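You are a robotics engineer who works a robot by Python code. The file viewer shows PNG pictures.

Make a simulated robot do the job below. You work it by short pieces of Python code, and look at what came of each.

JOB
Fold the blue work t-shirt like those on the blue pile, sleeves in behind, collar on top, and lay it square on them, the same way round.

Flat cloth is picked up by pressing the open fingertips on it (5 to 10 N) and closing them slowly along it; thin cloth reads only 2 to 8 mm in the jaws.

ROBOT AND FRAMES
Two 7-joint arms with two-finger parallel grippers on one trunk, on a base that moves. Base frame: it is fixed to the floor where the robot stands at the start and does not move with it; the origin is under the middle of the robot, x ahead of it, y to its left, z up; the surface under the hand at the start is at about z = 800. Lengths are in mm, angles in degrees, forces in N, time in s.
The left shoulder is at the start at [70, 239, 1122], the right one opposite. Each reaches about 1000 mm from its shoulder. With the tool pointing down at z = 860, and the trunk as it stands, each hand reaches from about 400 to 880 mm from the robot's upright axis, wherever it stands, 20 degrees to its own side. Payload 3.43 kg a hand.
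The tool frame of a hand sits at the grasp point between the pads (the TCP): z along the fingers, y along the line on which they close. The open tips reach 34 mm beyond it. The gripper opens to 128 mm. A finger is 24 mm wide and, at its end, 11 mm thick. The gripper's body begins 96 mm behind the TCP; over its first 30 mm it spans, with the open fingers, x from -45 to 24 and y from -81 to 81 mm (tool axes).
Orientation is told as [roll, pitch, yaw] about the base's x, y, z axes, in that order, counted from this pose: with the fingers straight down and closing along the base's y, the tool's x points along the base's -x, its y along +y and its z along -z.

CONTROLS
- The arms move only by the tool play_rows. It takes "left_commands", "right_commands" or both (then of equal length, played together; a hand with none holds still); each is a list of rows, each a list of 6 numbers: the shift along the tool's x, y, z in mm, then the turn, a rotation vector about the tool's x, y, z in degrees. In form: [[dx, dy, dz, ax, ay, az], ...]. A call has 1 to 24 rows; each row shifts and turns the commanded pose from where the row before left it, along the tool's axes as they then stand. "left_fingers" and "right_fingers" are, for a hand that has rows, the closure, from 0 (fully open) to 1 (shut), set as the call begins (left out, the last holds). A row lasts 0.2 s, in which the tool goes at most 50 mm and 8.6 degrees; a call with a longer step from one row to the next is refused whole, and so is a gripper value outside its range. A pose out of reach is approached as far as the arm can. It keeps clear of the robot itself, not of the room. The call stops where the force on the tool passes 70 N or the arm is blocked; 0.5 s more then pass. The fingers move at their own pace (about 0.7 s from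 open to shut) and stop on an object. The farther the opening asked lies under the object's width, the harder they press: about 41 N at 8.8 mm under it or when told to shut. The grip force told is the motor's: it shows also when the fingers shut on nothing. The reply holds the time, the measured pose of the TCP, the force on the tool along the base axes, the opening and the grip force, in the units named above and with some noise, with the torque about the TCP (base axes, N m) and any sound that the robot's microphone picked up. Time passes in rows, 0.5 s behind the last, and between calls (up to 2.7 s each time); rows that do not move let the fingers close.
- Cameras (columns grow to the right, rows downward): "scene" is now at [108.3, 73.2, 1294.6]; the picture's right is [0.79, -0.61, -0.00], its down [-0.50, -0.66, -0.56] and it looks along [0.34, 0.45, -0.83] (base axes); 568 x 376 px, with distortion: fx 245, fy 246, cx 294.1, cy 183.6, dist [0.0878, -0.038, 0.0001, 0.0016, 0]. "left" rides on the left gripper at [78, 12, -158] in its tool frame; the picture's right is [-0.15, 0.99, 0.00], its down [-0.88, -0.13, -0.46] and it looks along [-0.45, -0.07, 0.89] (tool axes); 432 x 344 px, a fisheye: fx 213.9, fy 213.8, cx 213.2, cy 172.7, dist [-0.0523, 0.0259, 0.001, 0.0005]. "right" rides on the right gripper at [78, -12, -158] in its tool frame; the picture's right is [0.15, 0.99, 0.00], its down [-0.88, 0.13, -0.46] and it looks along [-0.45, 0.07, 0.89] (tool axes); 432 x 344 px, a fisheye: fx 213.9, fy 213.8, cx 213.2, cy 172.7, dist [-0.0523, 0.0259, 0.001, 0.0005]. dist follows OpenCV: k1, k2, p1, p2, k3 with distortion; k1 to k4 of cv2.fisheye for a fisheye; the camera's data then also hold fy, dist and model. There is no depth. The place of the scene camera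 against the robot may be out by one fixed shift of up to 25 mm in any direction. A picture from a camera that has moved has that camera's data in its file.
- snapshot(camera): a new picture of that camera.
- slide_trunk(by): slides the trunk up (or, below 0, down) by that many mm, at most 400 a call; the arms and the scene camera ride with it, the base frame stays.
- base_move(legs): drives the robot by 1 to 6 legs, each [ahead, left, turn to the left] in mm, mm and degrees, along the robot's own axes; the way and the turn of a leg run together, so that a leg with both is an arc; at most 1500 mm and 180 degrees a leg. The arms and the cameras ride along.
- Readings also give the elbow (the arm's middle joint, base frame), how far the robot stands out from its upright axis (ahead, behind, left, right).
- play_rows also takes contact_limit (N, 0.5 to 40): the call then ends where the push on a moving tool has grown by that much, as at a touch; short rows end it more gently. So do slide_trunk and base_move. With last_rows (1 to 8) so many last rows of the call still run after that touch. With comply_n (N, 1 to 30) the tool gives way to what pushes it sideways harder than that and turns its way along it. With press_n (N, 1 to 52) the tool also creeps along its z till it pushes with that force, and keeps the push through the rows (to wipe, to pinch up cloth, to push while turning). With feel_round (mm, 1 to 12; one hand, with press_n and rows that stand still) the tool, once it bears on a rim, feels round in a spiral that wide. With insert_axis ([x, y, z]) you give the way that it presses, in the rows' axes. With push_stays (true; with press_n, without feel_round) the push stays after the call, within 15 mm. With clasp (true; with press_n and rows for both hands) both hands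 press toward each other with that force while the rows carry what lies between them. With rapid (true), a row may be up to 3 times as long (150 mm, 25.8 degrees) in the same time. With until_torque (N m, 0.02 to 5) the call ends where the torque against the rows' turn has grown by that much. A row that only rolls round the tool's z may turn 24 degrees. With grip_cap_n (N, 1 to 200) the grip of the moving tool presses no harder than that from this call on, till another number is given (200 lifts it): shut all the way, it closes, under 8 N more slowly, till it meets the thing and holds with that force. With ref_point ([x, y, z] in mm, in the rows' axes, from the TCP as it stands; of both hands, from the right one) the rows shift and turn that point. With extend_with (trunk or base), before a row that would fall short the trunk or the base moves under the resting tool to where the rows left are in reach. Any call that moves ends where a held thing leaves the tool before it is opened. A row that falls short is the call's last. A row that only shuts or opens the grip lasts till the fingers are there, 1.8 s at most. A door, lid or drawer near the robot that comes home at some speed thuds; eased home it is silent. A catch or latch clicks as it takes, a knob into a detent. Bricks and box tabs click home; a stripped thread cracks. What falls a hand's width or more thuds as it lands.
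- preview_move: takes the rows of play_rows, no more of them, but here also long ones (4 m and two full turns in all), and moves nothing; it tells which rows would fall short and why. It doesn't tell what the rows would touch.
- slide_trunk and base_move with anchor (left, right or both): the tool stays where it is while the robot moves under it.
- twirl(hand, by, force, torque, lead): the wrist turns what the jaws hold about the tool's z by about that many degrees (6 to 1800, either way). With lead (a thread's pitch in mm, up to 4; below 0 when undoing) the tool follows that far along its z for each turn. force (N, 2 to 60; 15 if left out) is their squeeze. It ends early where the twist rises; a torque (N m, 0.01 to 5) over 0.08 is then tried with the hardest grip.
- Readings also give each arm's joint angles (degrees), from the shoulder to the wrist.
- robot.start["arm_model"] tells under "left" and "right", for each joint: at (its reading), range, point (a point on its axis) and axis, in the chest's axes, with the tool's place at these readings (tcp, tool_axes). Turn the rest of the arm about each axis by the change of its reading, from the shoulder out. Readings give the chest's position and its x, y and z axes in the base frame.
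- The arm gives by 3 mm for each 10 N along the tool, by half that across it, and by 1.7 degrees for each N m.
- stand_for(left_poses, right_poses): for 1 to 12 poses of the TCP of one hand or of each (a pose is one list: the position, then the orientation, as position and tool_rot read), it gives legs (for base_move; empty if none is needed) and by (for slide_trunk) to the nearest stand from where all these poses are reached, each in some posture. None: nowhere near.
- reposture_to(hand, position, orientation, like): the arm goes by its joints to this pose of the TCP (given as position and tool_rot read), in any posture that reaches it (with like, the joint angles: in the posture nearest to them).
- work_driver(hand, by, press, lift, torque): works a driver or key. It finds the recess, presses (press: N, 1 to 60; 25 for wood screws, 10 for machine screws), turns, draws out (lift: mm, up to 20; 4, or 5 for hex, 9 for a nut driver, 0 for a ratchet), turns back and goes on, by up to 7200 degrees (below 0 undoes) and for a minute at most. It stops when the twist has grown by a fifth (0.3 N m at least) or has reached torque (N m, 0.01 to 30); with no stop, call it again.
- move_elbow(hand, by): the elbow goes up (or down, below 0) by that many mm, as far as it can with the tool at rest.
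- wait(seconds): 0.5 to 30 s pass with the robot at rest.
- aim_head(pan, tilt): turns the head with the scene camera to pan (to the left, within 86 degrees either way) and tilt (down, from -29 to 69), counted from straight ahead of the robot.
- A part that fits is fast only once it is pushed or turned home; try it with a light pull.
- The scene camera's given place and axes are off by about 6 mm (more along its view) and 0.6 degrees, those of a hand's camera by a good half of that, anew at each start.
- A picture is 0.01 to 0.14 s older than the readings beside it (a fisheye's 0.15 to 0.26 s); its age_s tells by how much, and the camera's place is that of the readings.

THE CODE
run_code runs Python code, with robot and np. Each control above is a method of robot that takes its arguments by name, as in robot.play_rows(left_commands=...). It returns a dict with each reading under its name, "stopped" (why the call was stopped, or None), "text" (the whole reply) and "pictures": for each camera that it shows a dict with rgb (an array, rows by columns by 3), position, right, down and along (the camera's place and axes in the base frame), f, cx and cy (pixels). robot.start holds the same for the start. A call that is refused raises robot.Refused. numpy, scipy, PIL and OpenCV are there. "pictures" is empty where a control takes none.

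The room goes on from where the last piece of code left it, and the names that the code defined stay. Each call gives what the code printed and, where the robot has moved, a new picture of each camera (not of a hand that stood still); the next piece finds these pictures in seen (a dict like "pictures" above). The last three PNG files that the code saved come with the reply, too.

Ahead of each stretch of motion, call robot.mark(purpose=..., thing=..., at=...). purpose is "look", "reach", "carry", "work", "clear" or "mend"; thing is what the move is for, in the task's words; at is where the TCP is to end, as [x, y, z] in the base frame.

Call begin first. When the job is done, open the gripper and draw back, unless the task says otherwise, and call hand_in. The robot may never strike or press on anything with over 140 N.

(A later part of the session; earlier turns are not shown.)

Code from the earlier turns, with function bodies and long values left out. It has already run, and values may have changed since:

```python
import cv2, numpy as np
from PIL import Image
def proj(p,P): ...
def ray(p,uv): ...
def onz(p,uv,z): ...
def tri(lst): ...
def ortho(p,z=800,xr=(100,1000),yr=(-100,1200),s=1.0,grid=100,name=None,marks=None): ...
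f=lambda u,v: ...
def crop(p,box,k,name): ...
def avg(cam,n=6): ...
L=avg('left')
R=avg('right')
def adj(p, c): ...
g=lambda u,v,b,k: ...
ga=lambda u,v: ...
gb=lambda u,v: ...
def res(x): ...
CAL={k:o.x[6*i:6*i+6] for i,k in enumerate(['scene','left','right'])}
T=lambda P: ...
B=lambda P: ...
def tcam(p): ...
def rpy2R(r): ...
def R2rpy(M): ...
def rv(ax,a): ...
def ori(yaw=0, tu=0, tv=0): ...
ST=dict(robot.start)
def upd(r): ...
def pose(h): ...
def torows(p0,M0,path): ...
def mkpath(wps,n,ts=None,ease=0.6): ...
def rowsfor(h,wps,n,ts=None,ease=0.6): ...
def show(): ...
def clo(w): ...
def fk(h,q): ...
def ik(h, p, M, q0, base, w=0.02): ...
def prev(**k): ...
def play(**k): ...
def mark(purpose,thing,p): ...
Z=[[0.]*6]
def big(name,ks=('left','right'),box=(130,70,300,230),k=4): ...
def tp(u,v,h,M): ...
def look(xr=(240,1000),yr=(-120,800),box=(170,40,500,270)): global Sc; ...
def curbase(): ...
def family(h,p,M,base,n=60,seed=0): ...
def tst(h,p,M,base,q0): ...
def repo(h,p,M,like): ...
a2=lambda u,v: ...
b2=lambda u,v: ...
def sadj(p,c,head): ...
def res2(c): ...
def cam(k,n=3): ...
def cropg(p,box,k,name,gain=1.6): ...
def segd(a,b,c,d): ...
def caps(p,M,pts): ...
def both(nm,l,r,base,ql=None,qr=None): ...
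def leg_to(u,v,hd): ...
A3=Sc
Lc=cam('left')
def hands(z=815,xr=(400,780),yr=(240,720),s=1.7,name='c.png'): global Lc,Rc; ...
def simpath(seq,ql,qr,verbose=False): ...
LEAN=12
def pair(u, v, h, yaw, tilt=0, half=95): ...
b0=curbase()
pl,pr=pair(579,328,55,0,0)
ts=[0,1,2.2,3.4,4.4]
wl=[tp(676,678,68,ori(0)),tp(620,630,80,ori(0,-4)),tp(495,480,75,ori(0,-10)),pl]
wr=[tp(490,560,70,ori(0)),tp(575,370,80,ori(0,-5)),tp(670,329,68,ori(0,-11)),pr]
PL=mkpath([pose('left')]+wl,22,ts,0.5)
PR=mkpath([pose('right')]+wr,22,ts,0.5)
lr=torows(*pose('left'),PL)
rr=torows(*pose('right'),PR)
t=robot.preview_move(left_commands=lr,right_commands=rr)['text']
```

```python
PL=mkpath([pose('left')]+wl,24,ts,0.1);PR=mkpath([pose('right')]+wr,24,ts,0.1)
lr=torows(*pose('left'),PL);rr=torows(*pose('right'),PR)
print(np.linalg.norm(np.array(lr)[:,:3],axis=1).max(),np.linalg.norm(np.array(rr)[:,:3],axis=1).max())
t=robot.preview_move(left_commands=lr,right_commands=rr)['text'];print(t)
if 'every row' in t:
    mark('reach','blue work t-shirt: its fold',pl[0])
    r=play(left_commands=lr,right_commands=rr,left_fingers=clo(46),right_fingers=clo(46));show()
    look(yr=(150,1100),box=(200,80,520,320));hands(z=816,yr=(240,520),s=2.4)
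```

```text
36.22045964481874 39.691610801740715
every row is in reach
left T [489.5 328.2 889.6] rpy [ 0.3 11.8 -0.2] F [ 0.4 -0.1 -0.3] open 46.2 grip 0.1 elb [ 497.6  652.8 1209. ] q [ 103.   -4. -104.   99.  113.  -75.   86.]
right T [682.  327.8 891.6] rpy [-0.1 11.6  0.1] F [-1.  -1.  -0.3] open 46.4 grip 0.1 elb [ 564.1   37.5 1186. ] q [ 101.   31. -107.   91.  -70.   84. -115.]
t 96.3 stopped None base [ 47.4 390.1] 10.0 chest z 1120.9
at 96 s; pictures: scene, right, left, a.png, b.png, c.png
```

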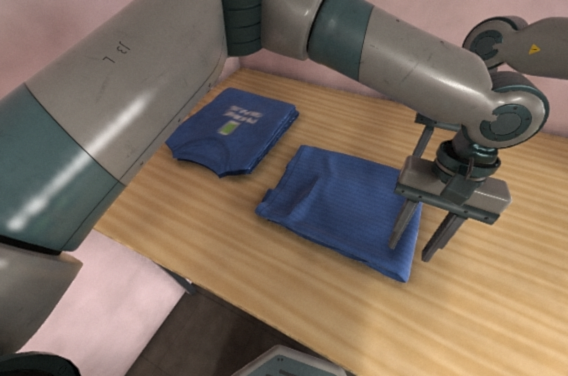

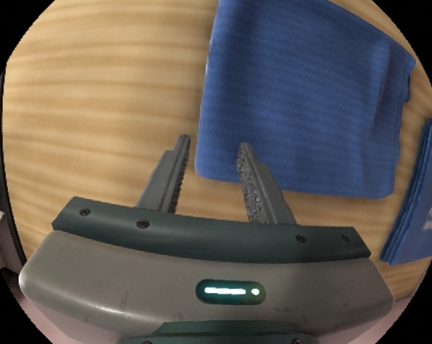

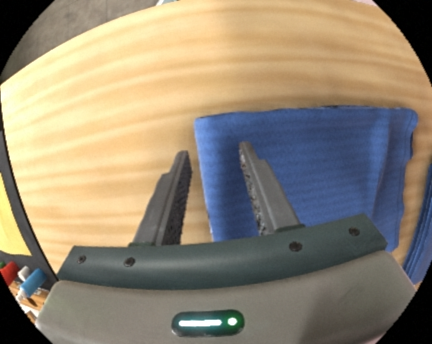

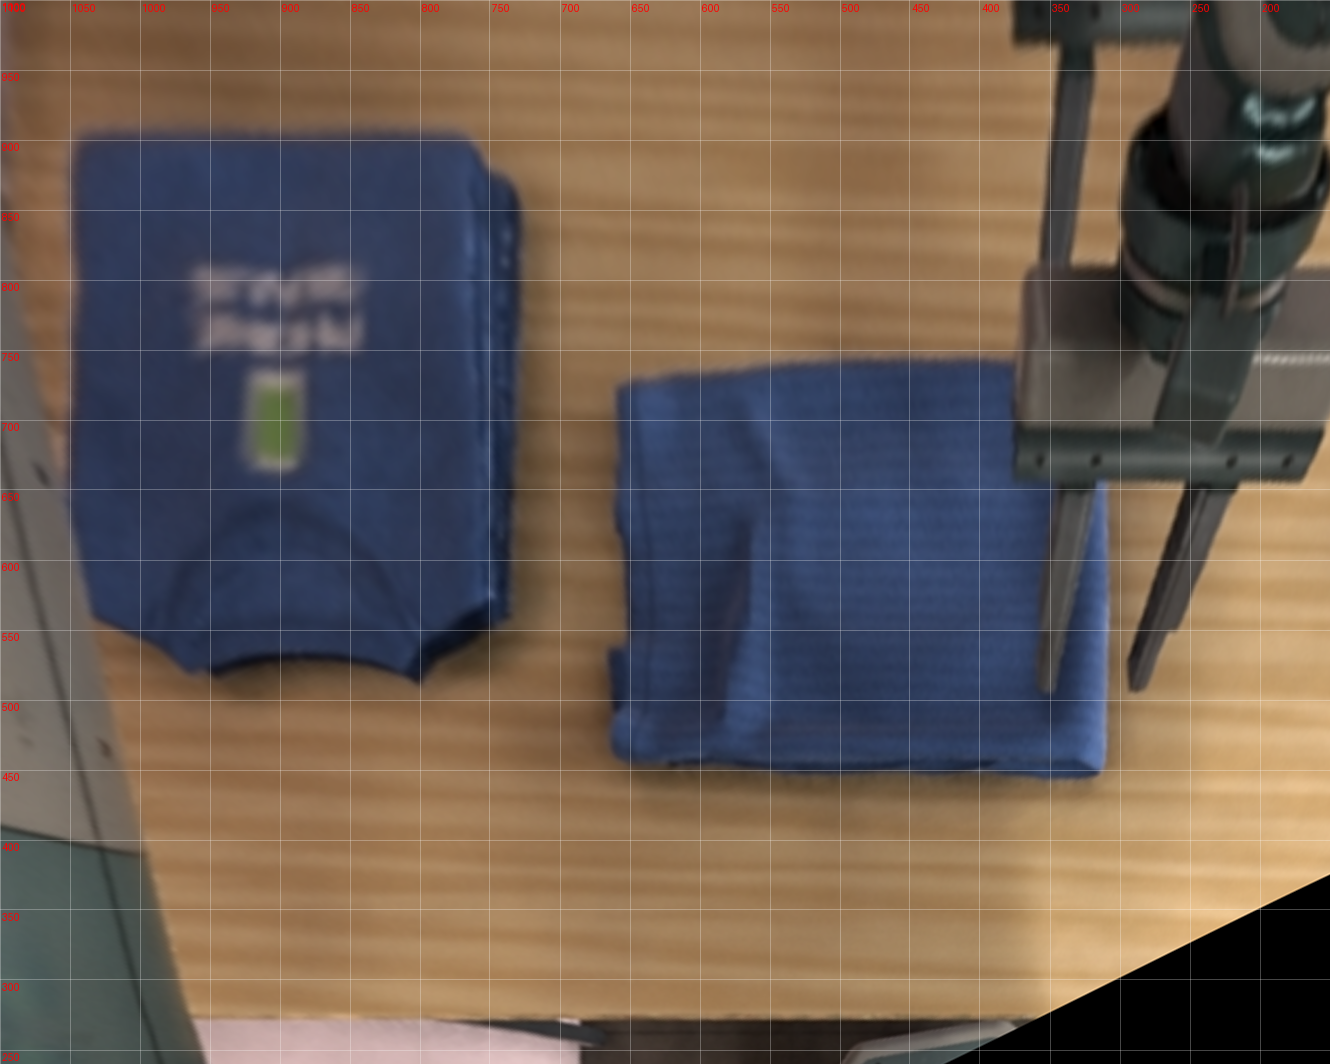

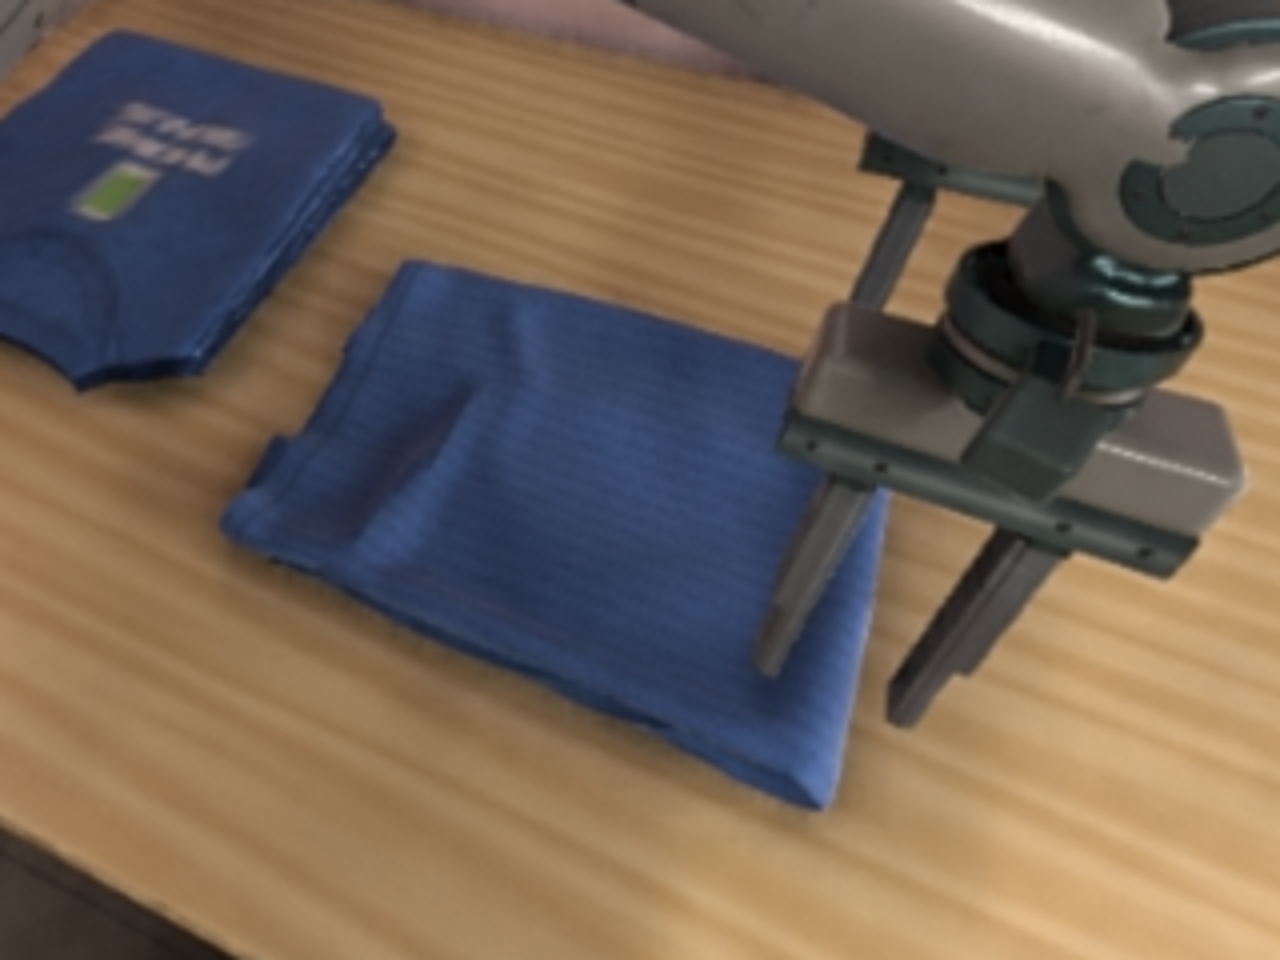

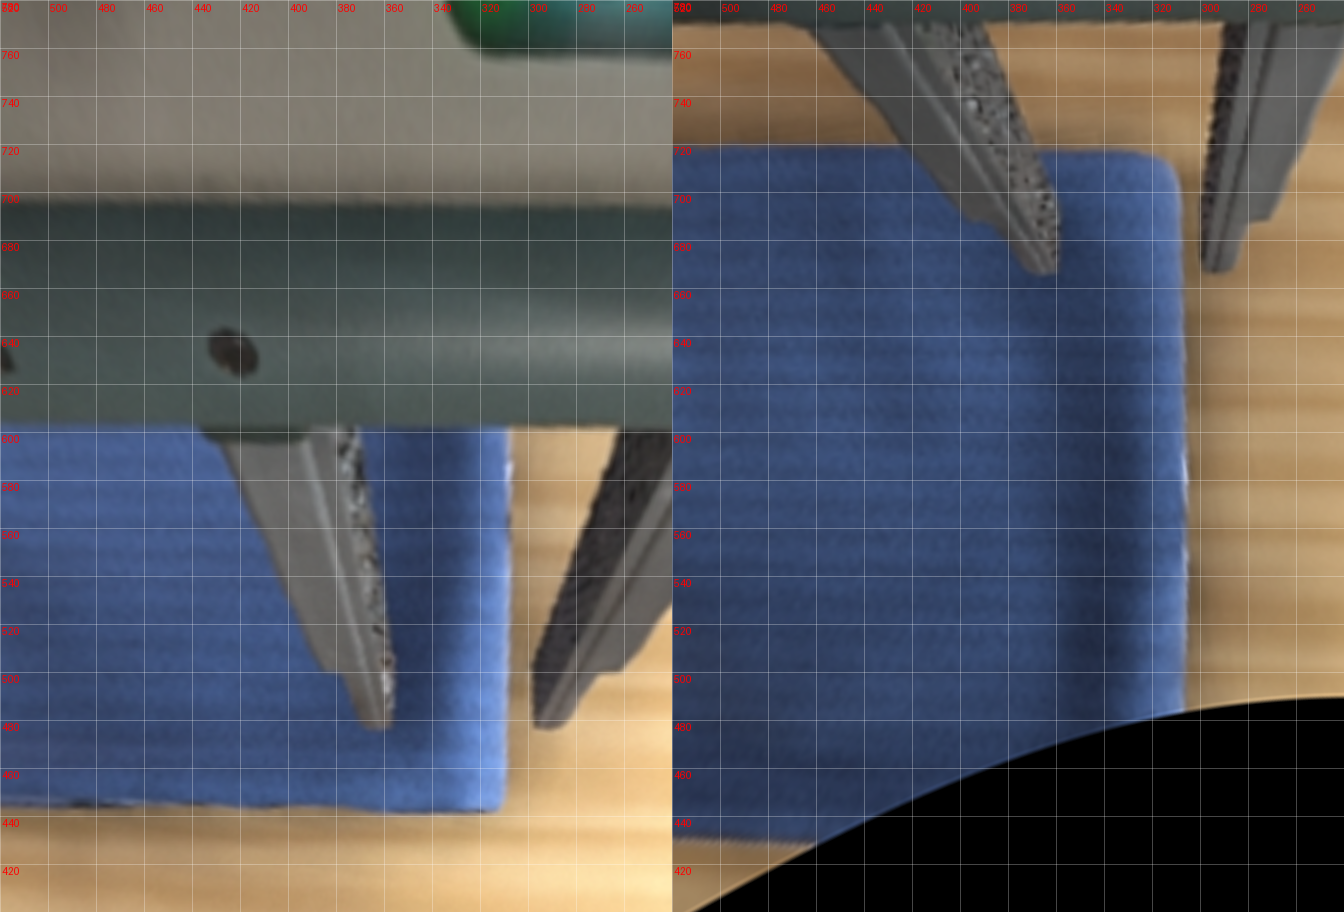

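```python
Mg=ori(0,-LEAN)
mark('reach','blue work t-shirt: its fold',tp(484,326,10,Mg)[0])
r=play(left_commands=rowsfor('left',[tp(484.5,326,10,Mg)],6),right_commands=rowsfor('right',[tp(674.5,326,11,Mg)],6));show()
big('a.png');Sc=cam('scene',4);cropg(Sc,(350,200,460,300),9,'b.png',1.3)
```

```text
left T [491.1 326.1 845.9] rpy [-0.2 12.1 -0.3] F [ 0.5 -0.4  0.9] open 46.2 grip 0.0 elb [ 502.8  648.6 1180. ] q [  99.   -4. -106.   98.  109.  -72.   86.]
right T [681.4 326.1 847.6] rpy [ 0.4 11.9  0.3] F [-0.8 -0.3  0.2] open 46.4 grip 0.0 elb [ 567.3   37.9 1164. ] q [  98.   31. -109.   90.  -72.   80. -116.]
t 98.0 stopped None base [ 47.4 390.1] 10.0 chest z 1122.9
at 98 s; pictures: scene, right, left, a.png, b.png
```

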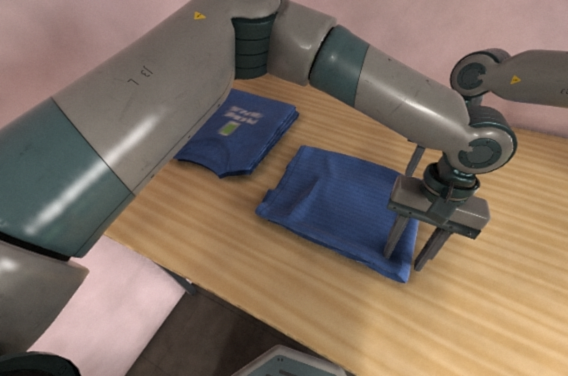

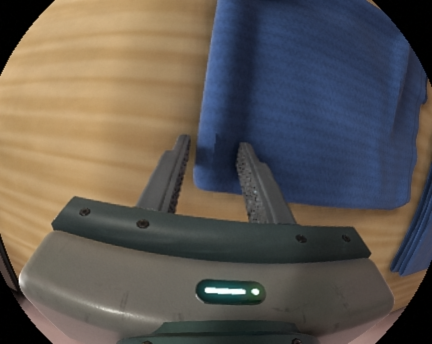

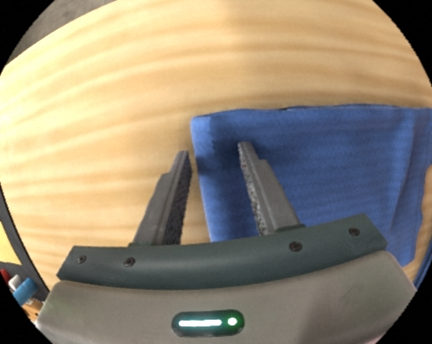

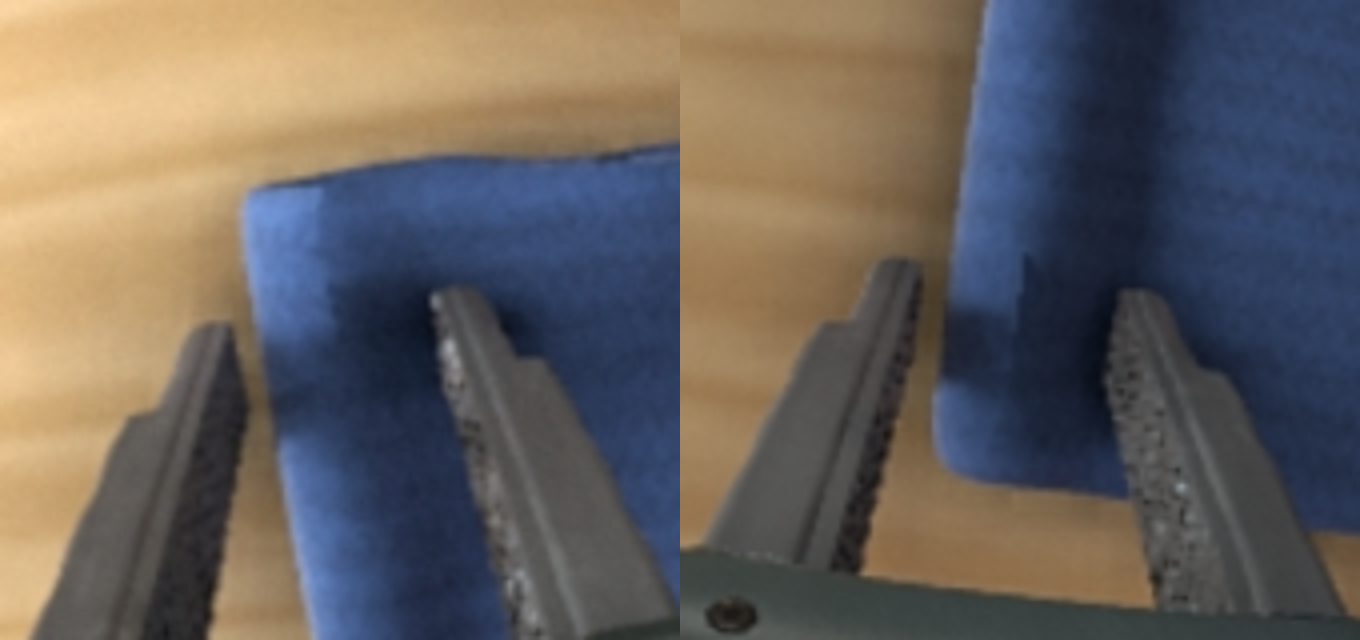

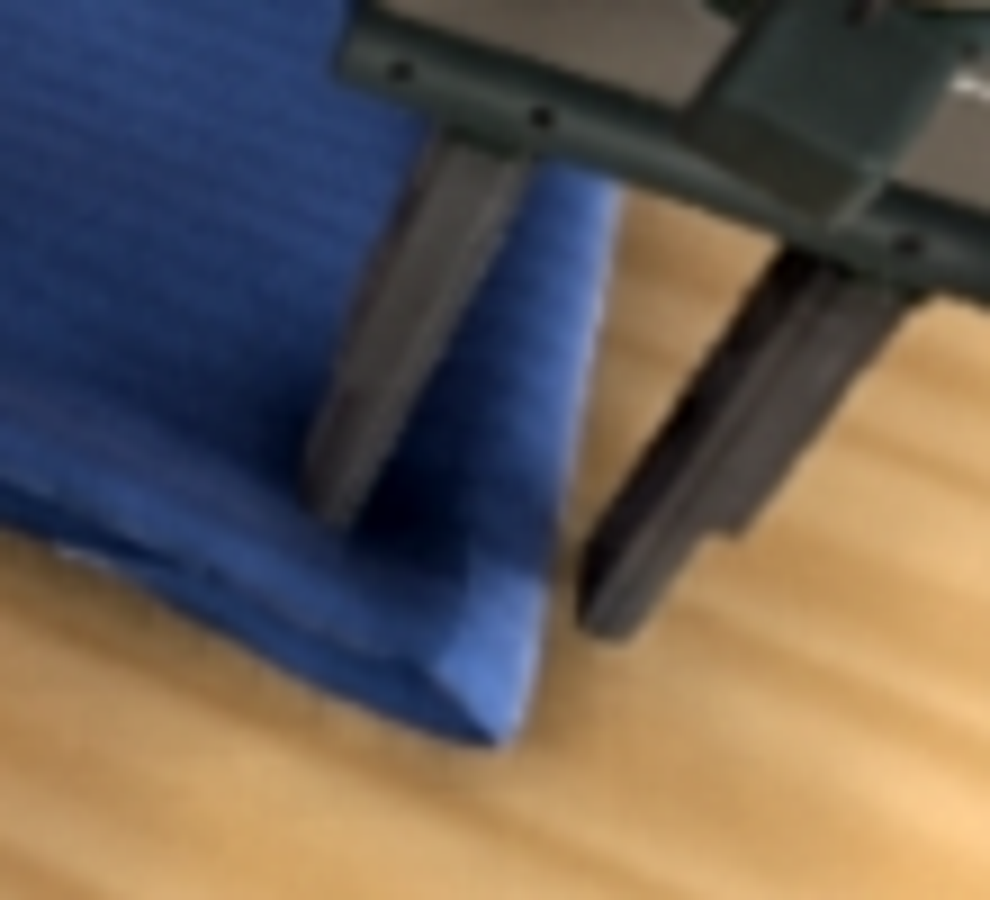

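```python
mark('work','blue work t-shirt: grip its fold',tp(484,314,10,Mg)[0])
rows=[[0,-4,0,0,0,0]]*3+Z*4
r=play(left_commands=rows,right_commands=rows,left_fingers=1,right_fingers=1,grip_cap_n=40);show()
big('c.png');look(yr=(150,1100),box=(200,80,520,320));cropg(Sc,(350,200,460,300),9,'b.png',1.3)
```

```text
left T [491.4 314.3 846.6] rpy [ 0.1 12.2  0. ] F [0.6 1.4 3.7] open 7.3 grip 27.6 elb [ 503.3  636.3 1178. ] q [  99.   -6. -106.   96.  110.  -73.   86.]
right T [680.6 314.6 848.4] rpy [-0.  12.2  0.2] F [-1.1  0.6  2.8] open 6.7 grip 24.6 elb [ 564.4   29.3 1163.9] q [  98.   33. -109.   91.  -72.   80. -116.]
t 99.7 stopped None base [ 47.4 390.1] 10.0 chest z 1122.9
at 100 s; pictures: scene, right, left, c.png, a.png, b.png
```

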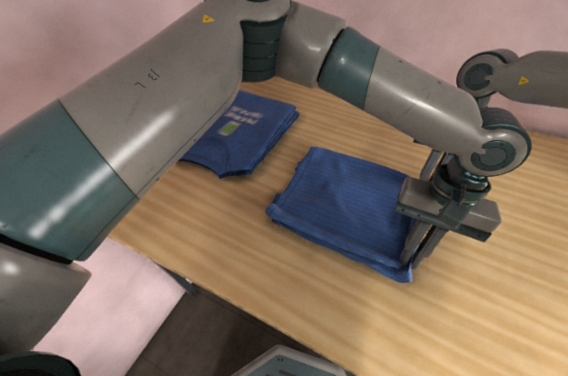

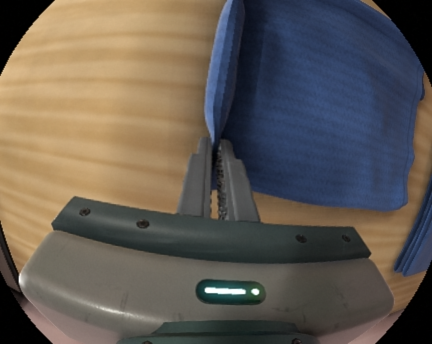

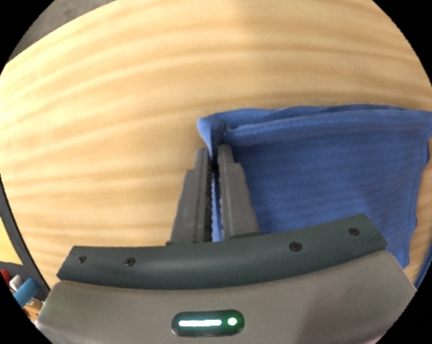

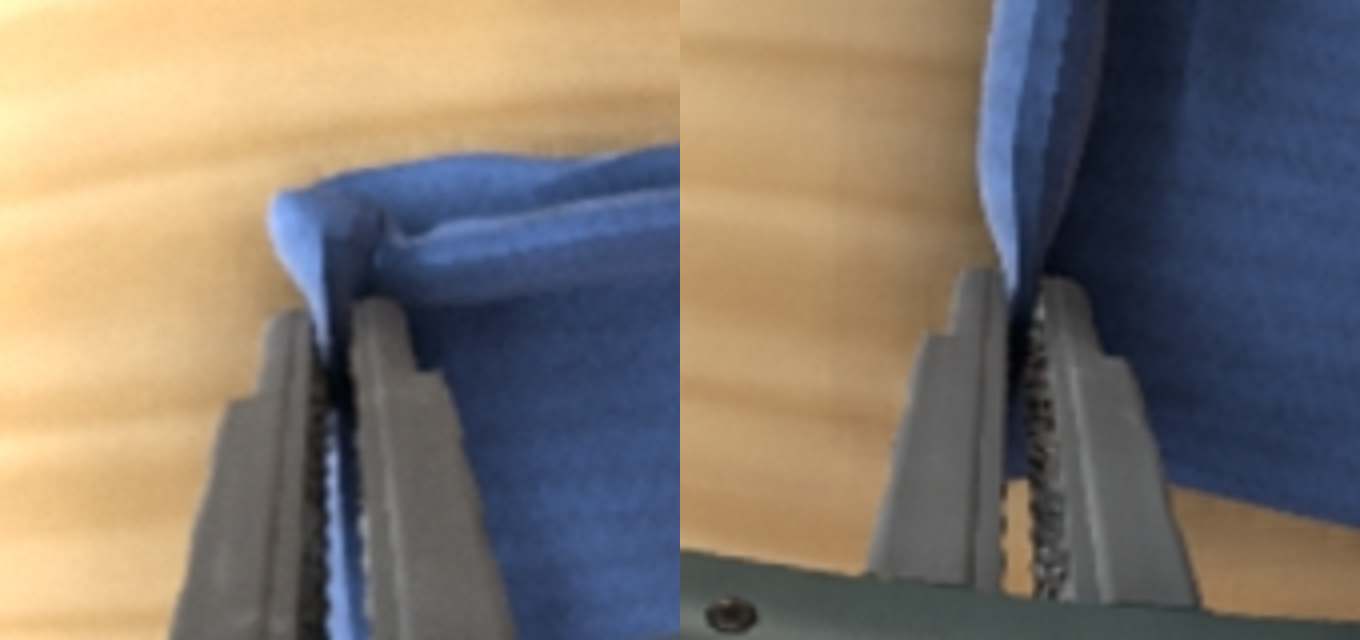

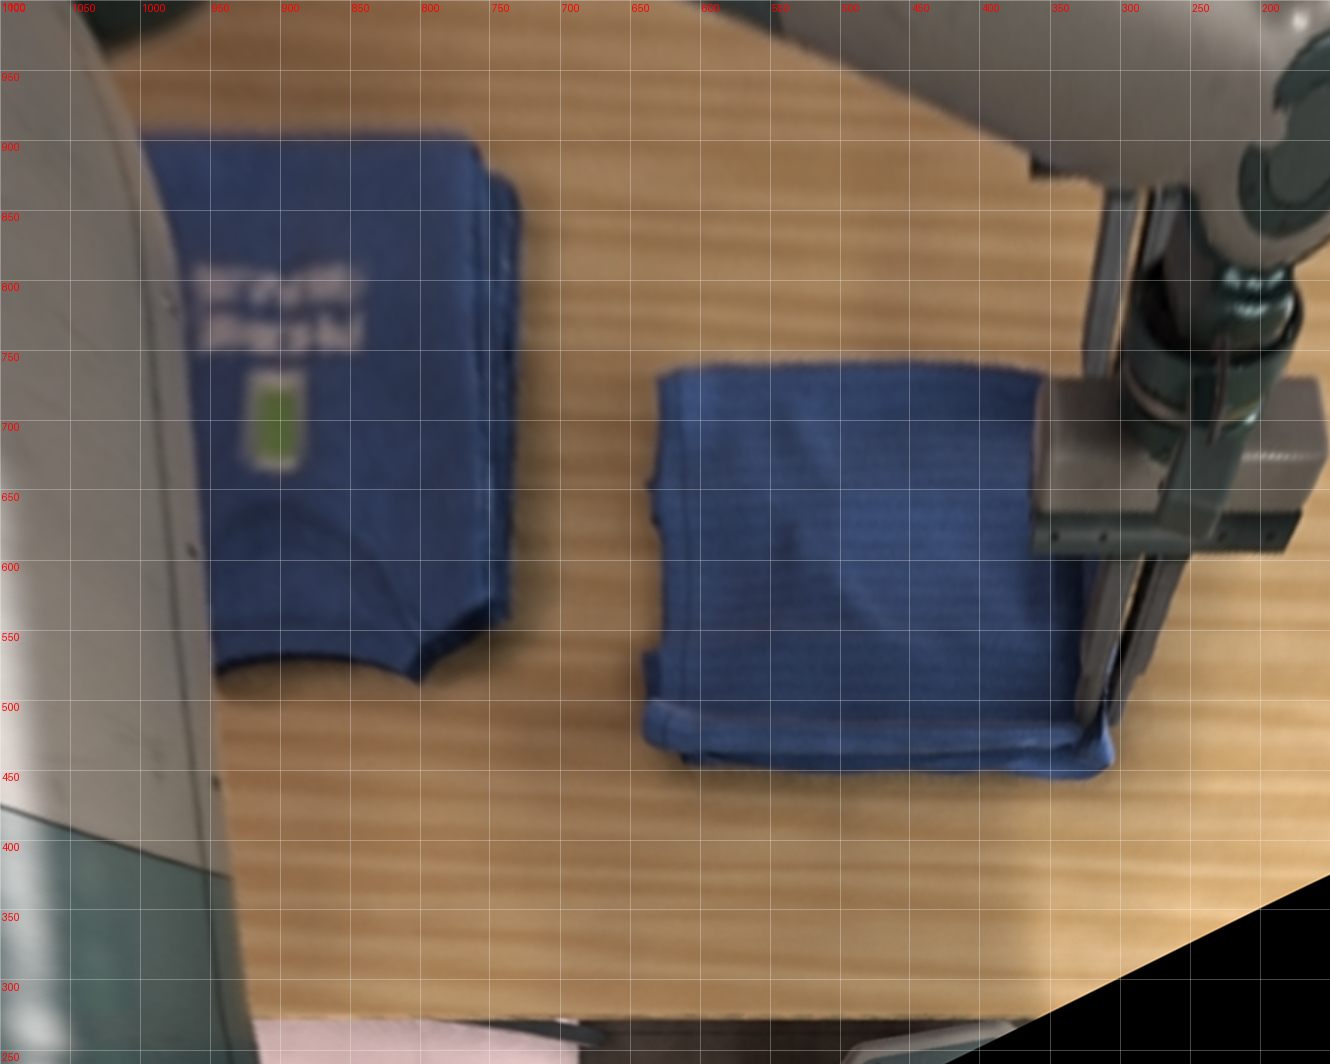

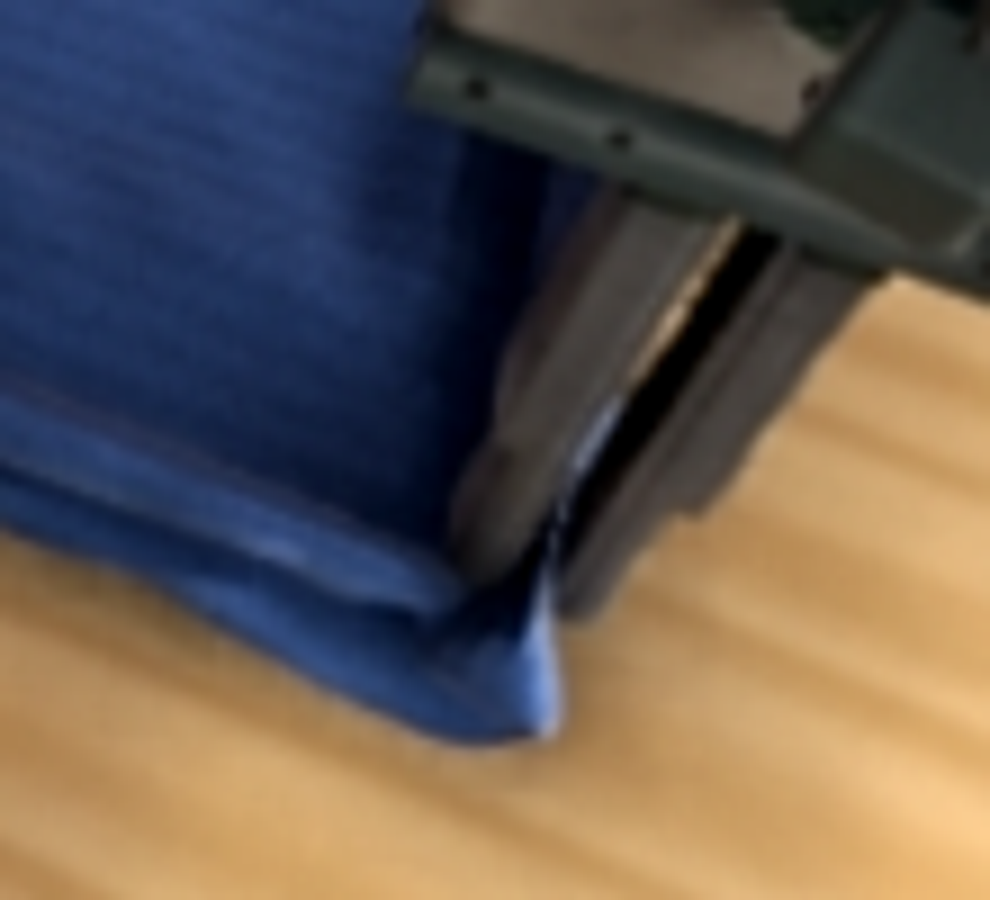

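```python
cropg(L,(30,0,190,80),8,'a.png',1.2);cropg(R,(140,0,290,60),8,'b.png',1.2)
def pr2(u,v,h,yaw,tilt=0): return pair(u,v,h,yaw,tilt)
W=[pair(579.5,326,70,0,-3),pair(579.5,380,190,0,-8),pair(579.5,470,290,0,-10)]
ts=[0,0.7,2,3.3]
lr=rowsfor('left',[w[0] for w in W],18,ts,0.6);rr=rowsfor('right',[w[1] for w in W],18,ts,0.6)
prev(left_commands=lr,right_commands=rr)
```

```text
every row is in reach
at 100 s; pictures: scene, a.png, b.png
```

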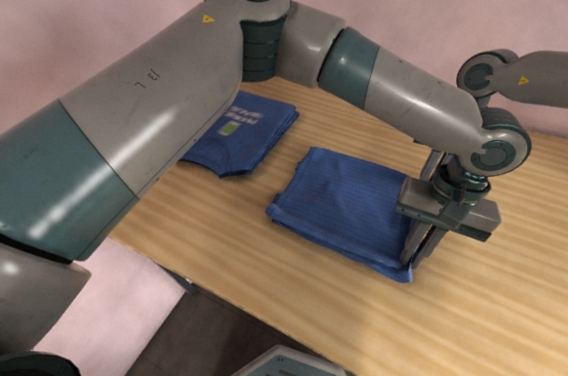

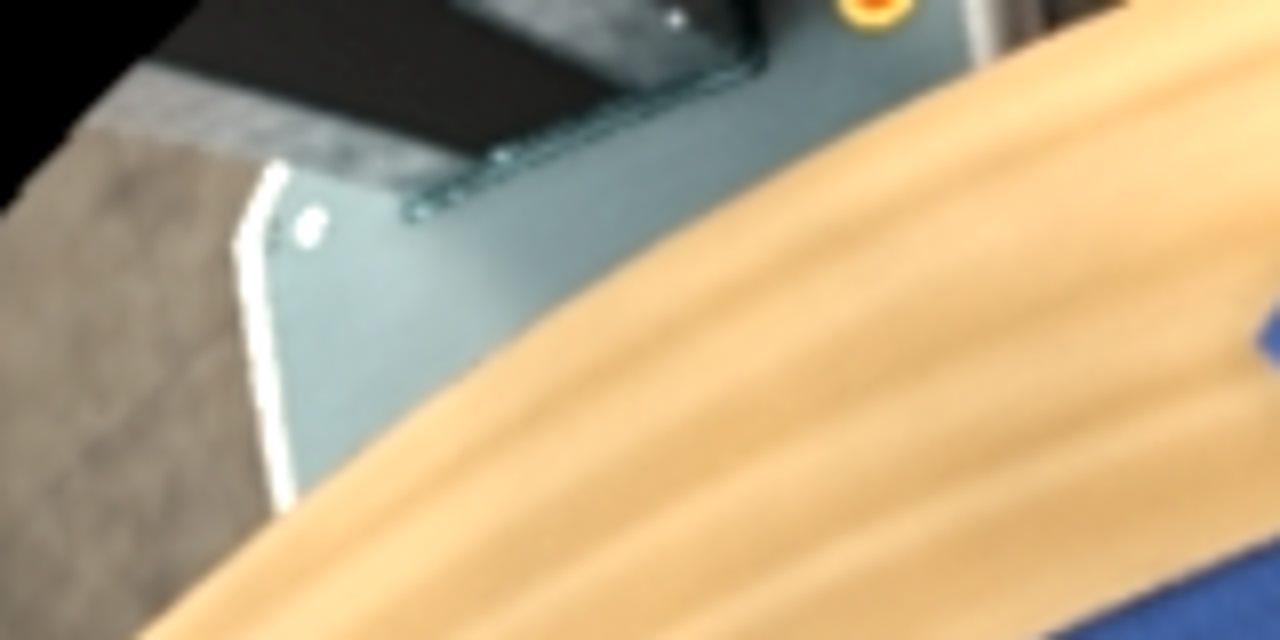

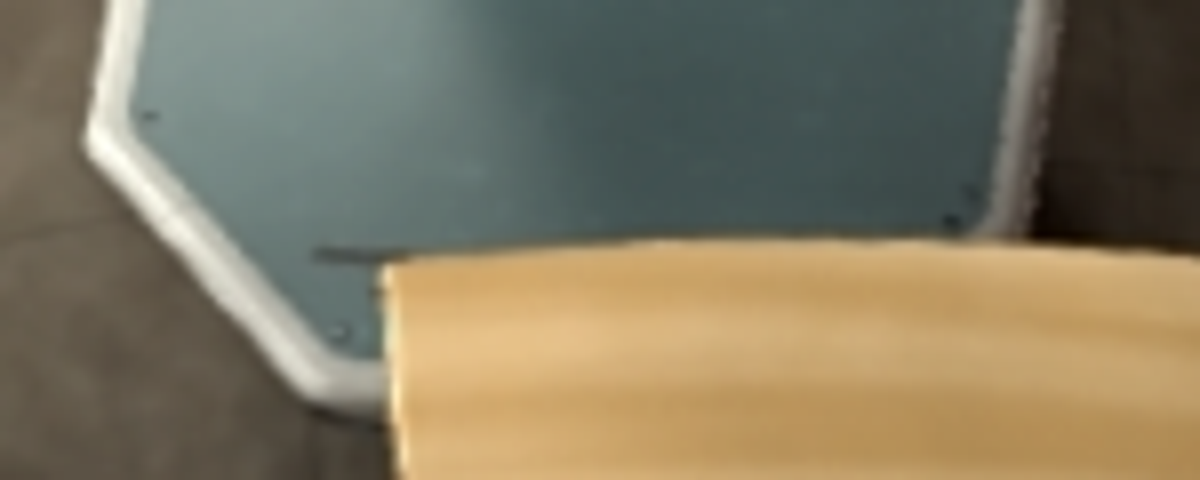

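```python
Lb=adj(L,CAL['left'])
for z in(250,300,350,400): print(z,onz(Lb,g(410,215,(30,0),8),z),onz(Lb,g(760,65,(30,0),8),z))
mark('carry','blue work t-shirt',W[-1][0][0]+[0,0,115])
r=play(left_commands=lr,right_commands=rr);show()
if not r['stopped']:
    r=upd(robot.slide_trunk(by=115));show()
Sc=cam('scene',4);cropg(Sc,(150,0,568,376),3,'a.png',1.3)
```

```text
250 [ -66.8 -133.8  250. ] [-67.8 117.5 250. ]
300 [ -44.6 -102.4  300. ] [-45.4 135.7 300. ]
350 [-22.3 -71.  350. ] [-23.1 154.  350. ]
400 [  0.  -39.6 400. ] [ -0.8 172.2 400. ]
left T [ 491.1  477.1 1123.7] rpy [-10.5  11.7  -2.2] F [ 1.3 -0.4 -1.4] open 6.9 grip 25.4 elb [ 417.5  829.3 1301. ] q [116.  22. -86. 104. 130. -90.  74.]
right T [ 682.2  476.  1124.3] rpy [-10.2  11.7  -2.4] F [-1.7 -0.6 -0.6] open 6.5 grip 24.3 elb [ 536.7  235.6 1316. ] q [ 118.    4. -106.   58.  -53.  108. -117.]
t 104.8 stopped None base [ 47.4 390.1] 10.0 chest z 1120.8
left T [ 490.8  477.4 1237.4] rpy [-10.4  11.8  -2.1] F [ 2.  -0.8 -1.3] open 6.9 grip 25.8 elb [ 415.6  829.7 1419. ] q [116.  22. -87. 104. 131. -89.  74.]
right T [ 682.3  476.7 1238. ] rpy [-10.2  11.6  -2.4] F [-1.8 -1.1 -1.4] open 6.5 grip 24.6 elb [ 536.7  235.6 1430. ] q [ 118.    4. -106.   58.  -53.  108. -117.]
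t 106.8 stopped None base [ 47.4 390.1] 10.0 chest z 1235.7
at 107 s; pictures: scene, right, left, a.png
```

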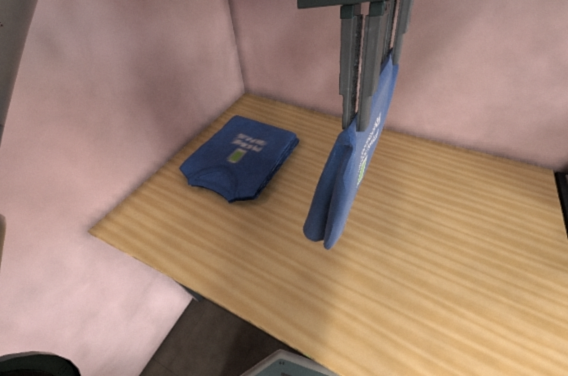

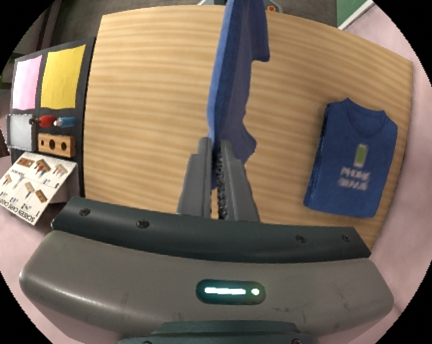

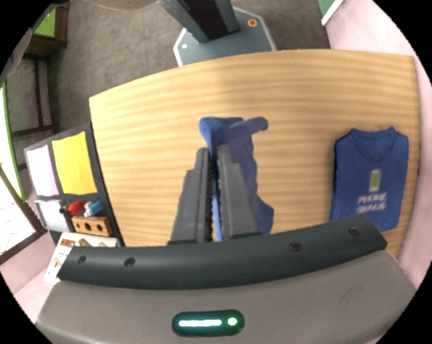

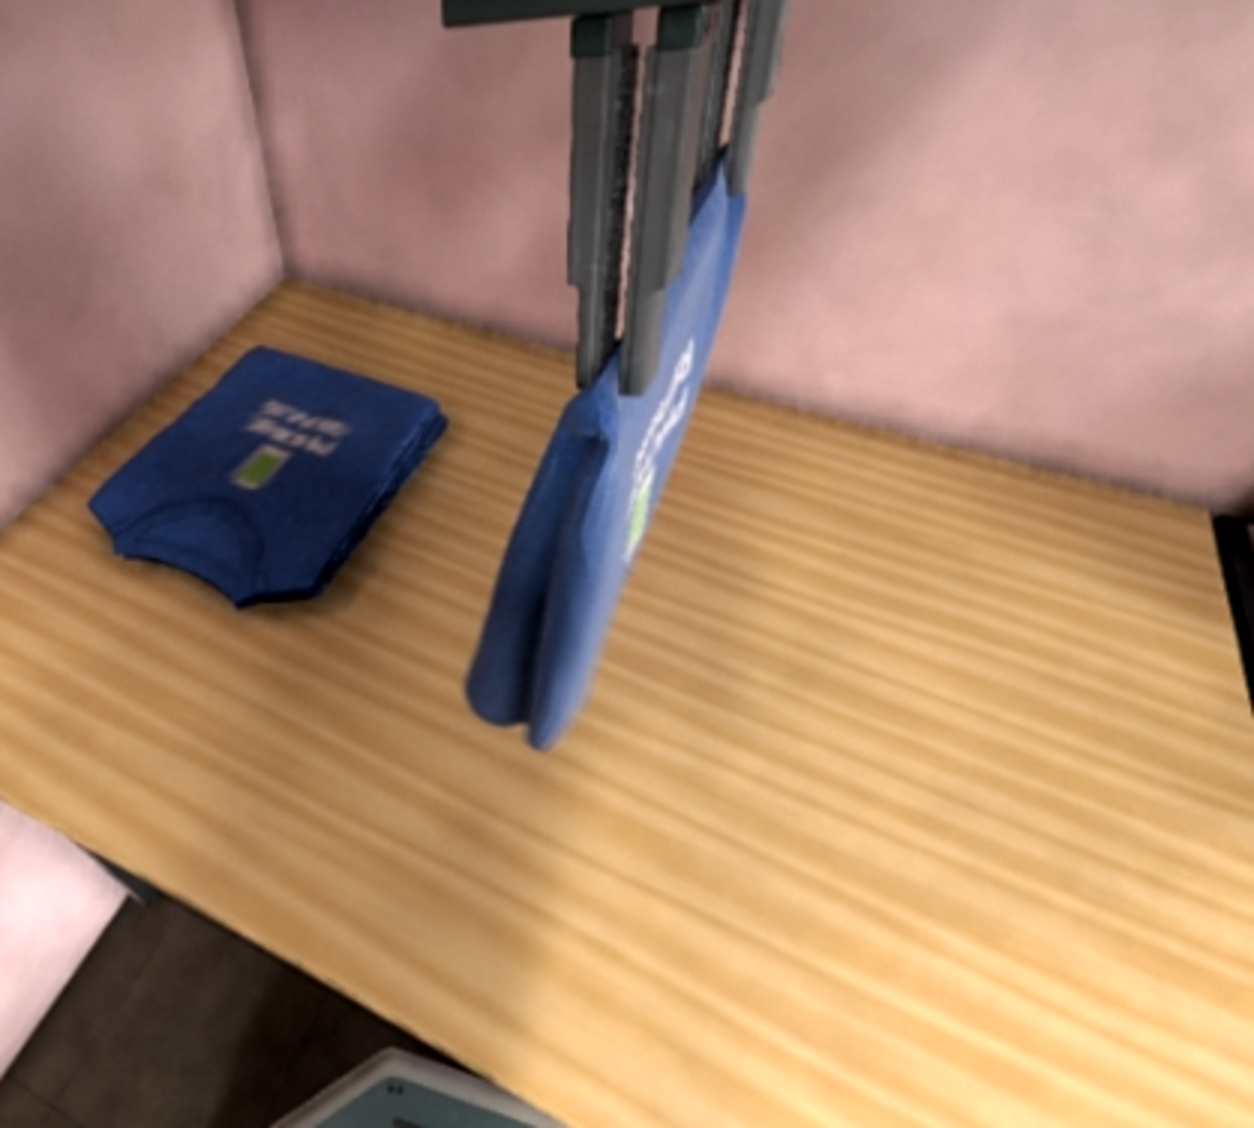

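```python
Lc=cam('left',5);Rc=cam('right',5)
cropg(Lc,(170,90,310,245),7,'a.png',1.6);cropg(Rc,(170,0,310,200),6,'b.png',1.6);cropg(Sc,(290,100,400,260),7,'c.png',1.8)
```

```text
at 108 s; pictures: a.png, b.png, c.png
```

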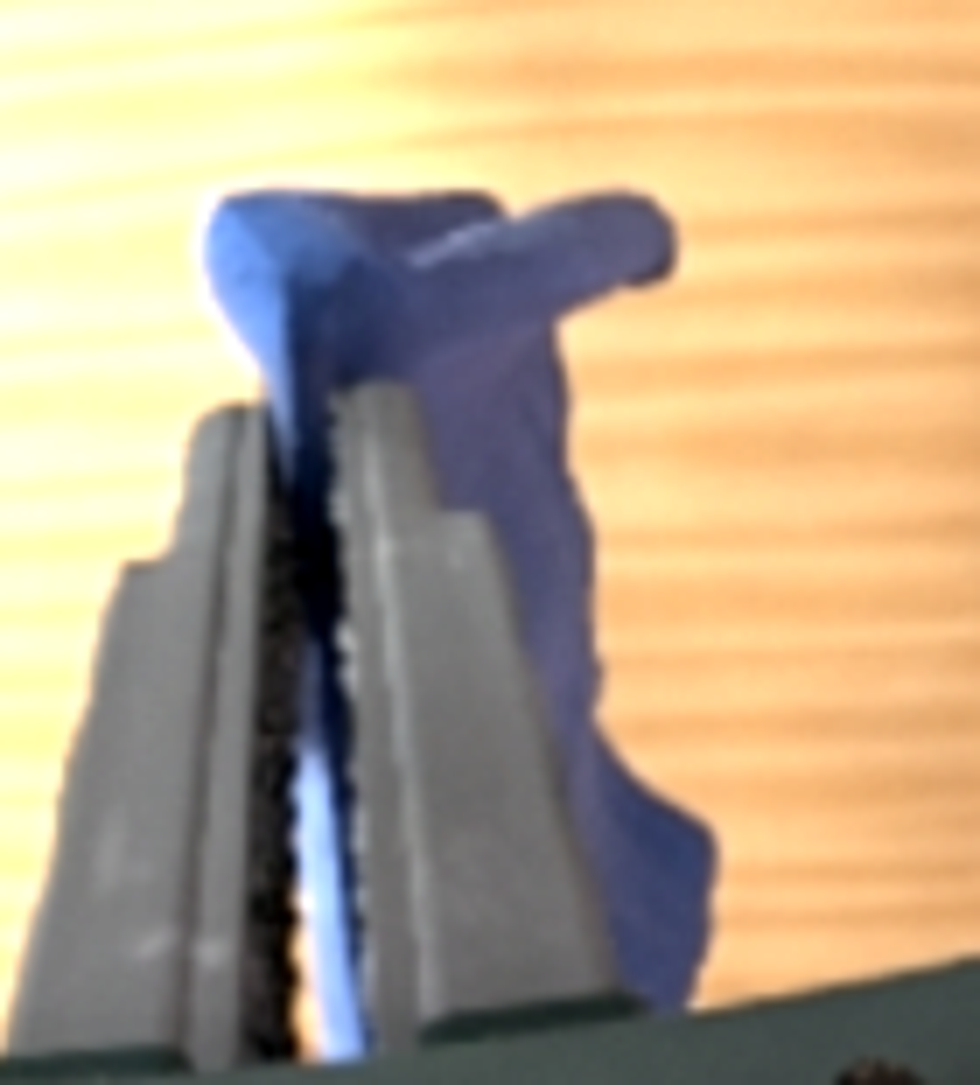

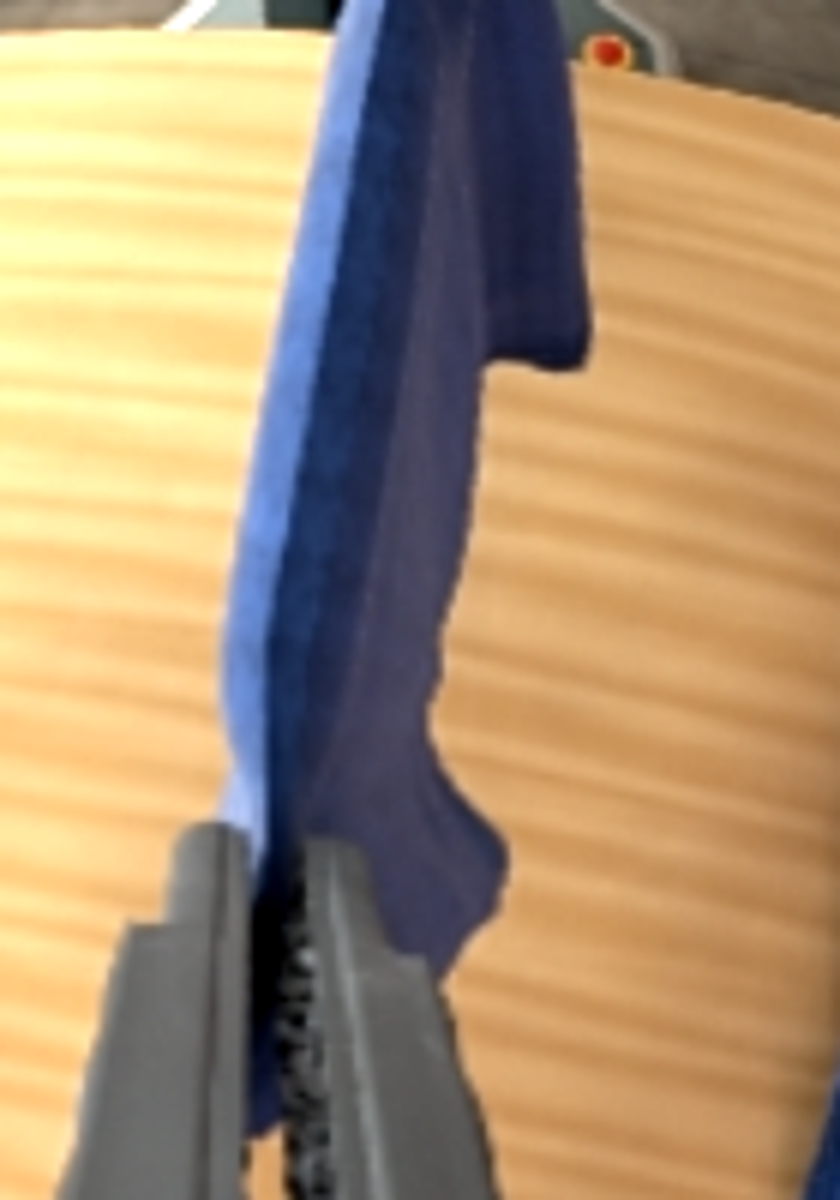

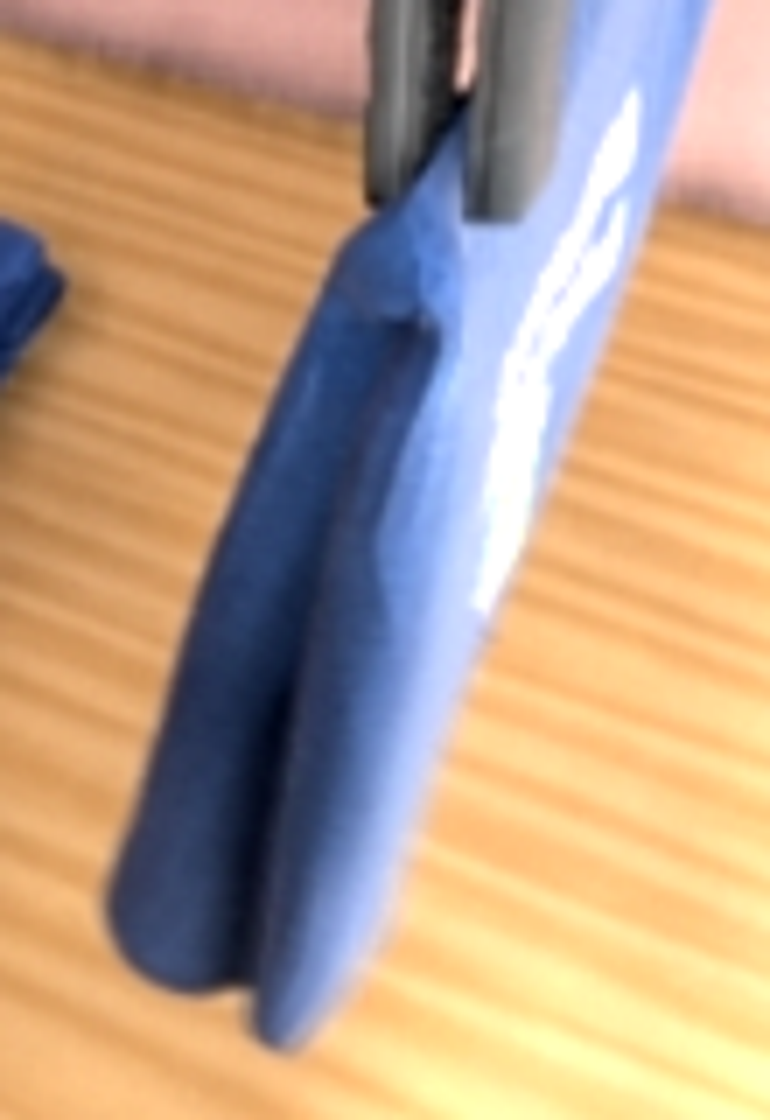

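```python
la=lambda u,v:g(u,v,(170,90),7); rb=lambda u,v:g(u,v,(170,0),6); sc=lambda u,v:g(u,v,(290,100),7)
print('flange root',tri([(Lc,la(558,320)),(Rc,rb(485,362))]))
print('flange tip',tri([(Lc,la(660,275)),(Rc,rb(585,367))]))
print('flange tip2',tri([(Lc,la(677,245)),(Sc,sc(107,905))]))
print('far wave',tri([(Lc,la(715,850)),(Rc,rb(508,865))]))
print('dent',tri([(Lc,la(597,715)),(Rc,rb(428,712))]))
print('shoulder near',tri([(Lc,la(490,195)),(Sc,sc(283,1050))]))
Image.fromarray(np.hstack([np.array(ortho(c,z=880,xr=(400,760),yr=(400,600),s=2.6,grid=20)) for c in(Lc,Rc)])).save('a.png')
```

```text
flange root (array([495.5, 492.2, 929. ]), [array([-0.2, -0. ]), array([0.1, 0.1])])
flange tip (array([486. , 528.9, 915.4]), [array([0.9, 0. ]), array([-0.9, -0.2])])
flange tip2 (array([476.4, 535.5, 907.9]), [array([ 0.7, -0.4]), array([0.8, 0.1])])
far wave (array([690.7, 528.9, 913.4]), [array([-0.2,  0. ]), array([0.2, 0.1])])
dent (array([636.6, 489.2, 908.5]), [array([-0.4,  0. ]), array([0.4, 0.1])])
shoulder near (array([455.1, 471. , 901.7]), [array([-1.2,  0.6]), array([-1.5, -0.1])])
at 108 s; pictures: a.png
```

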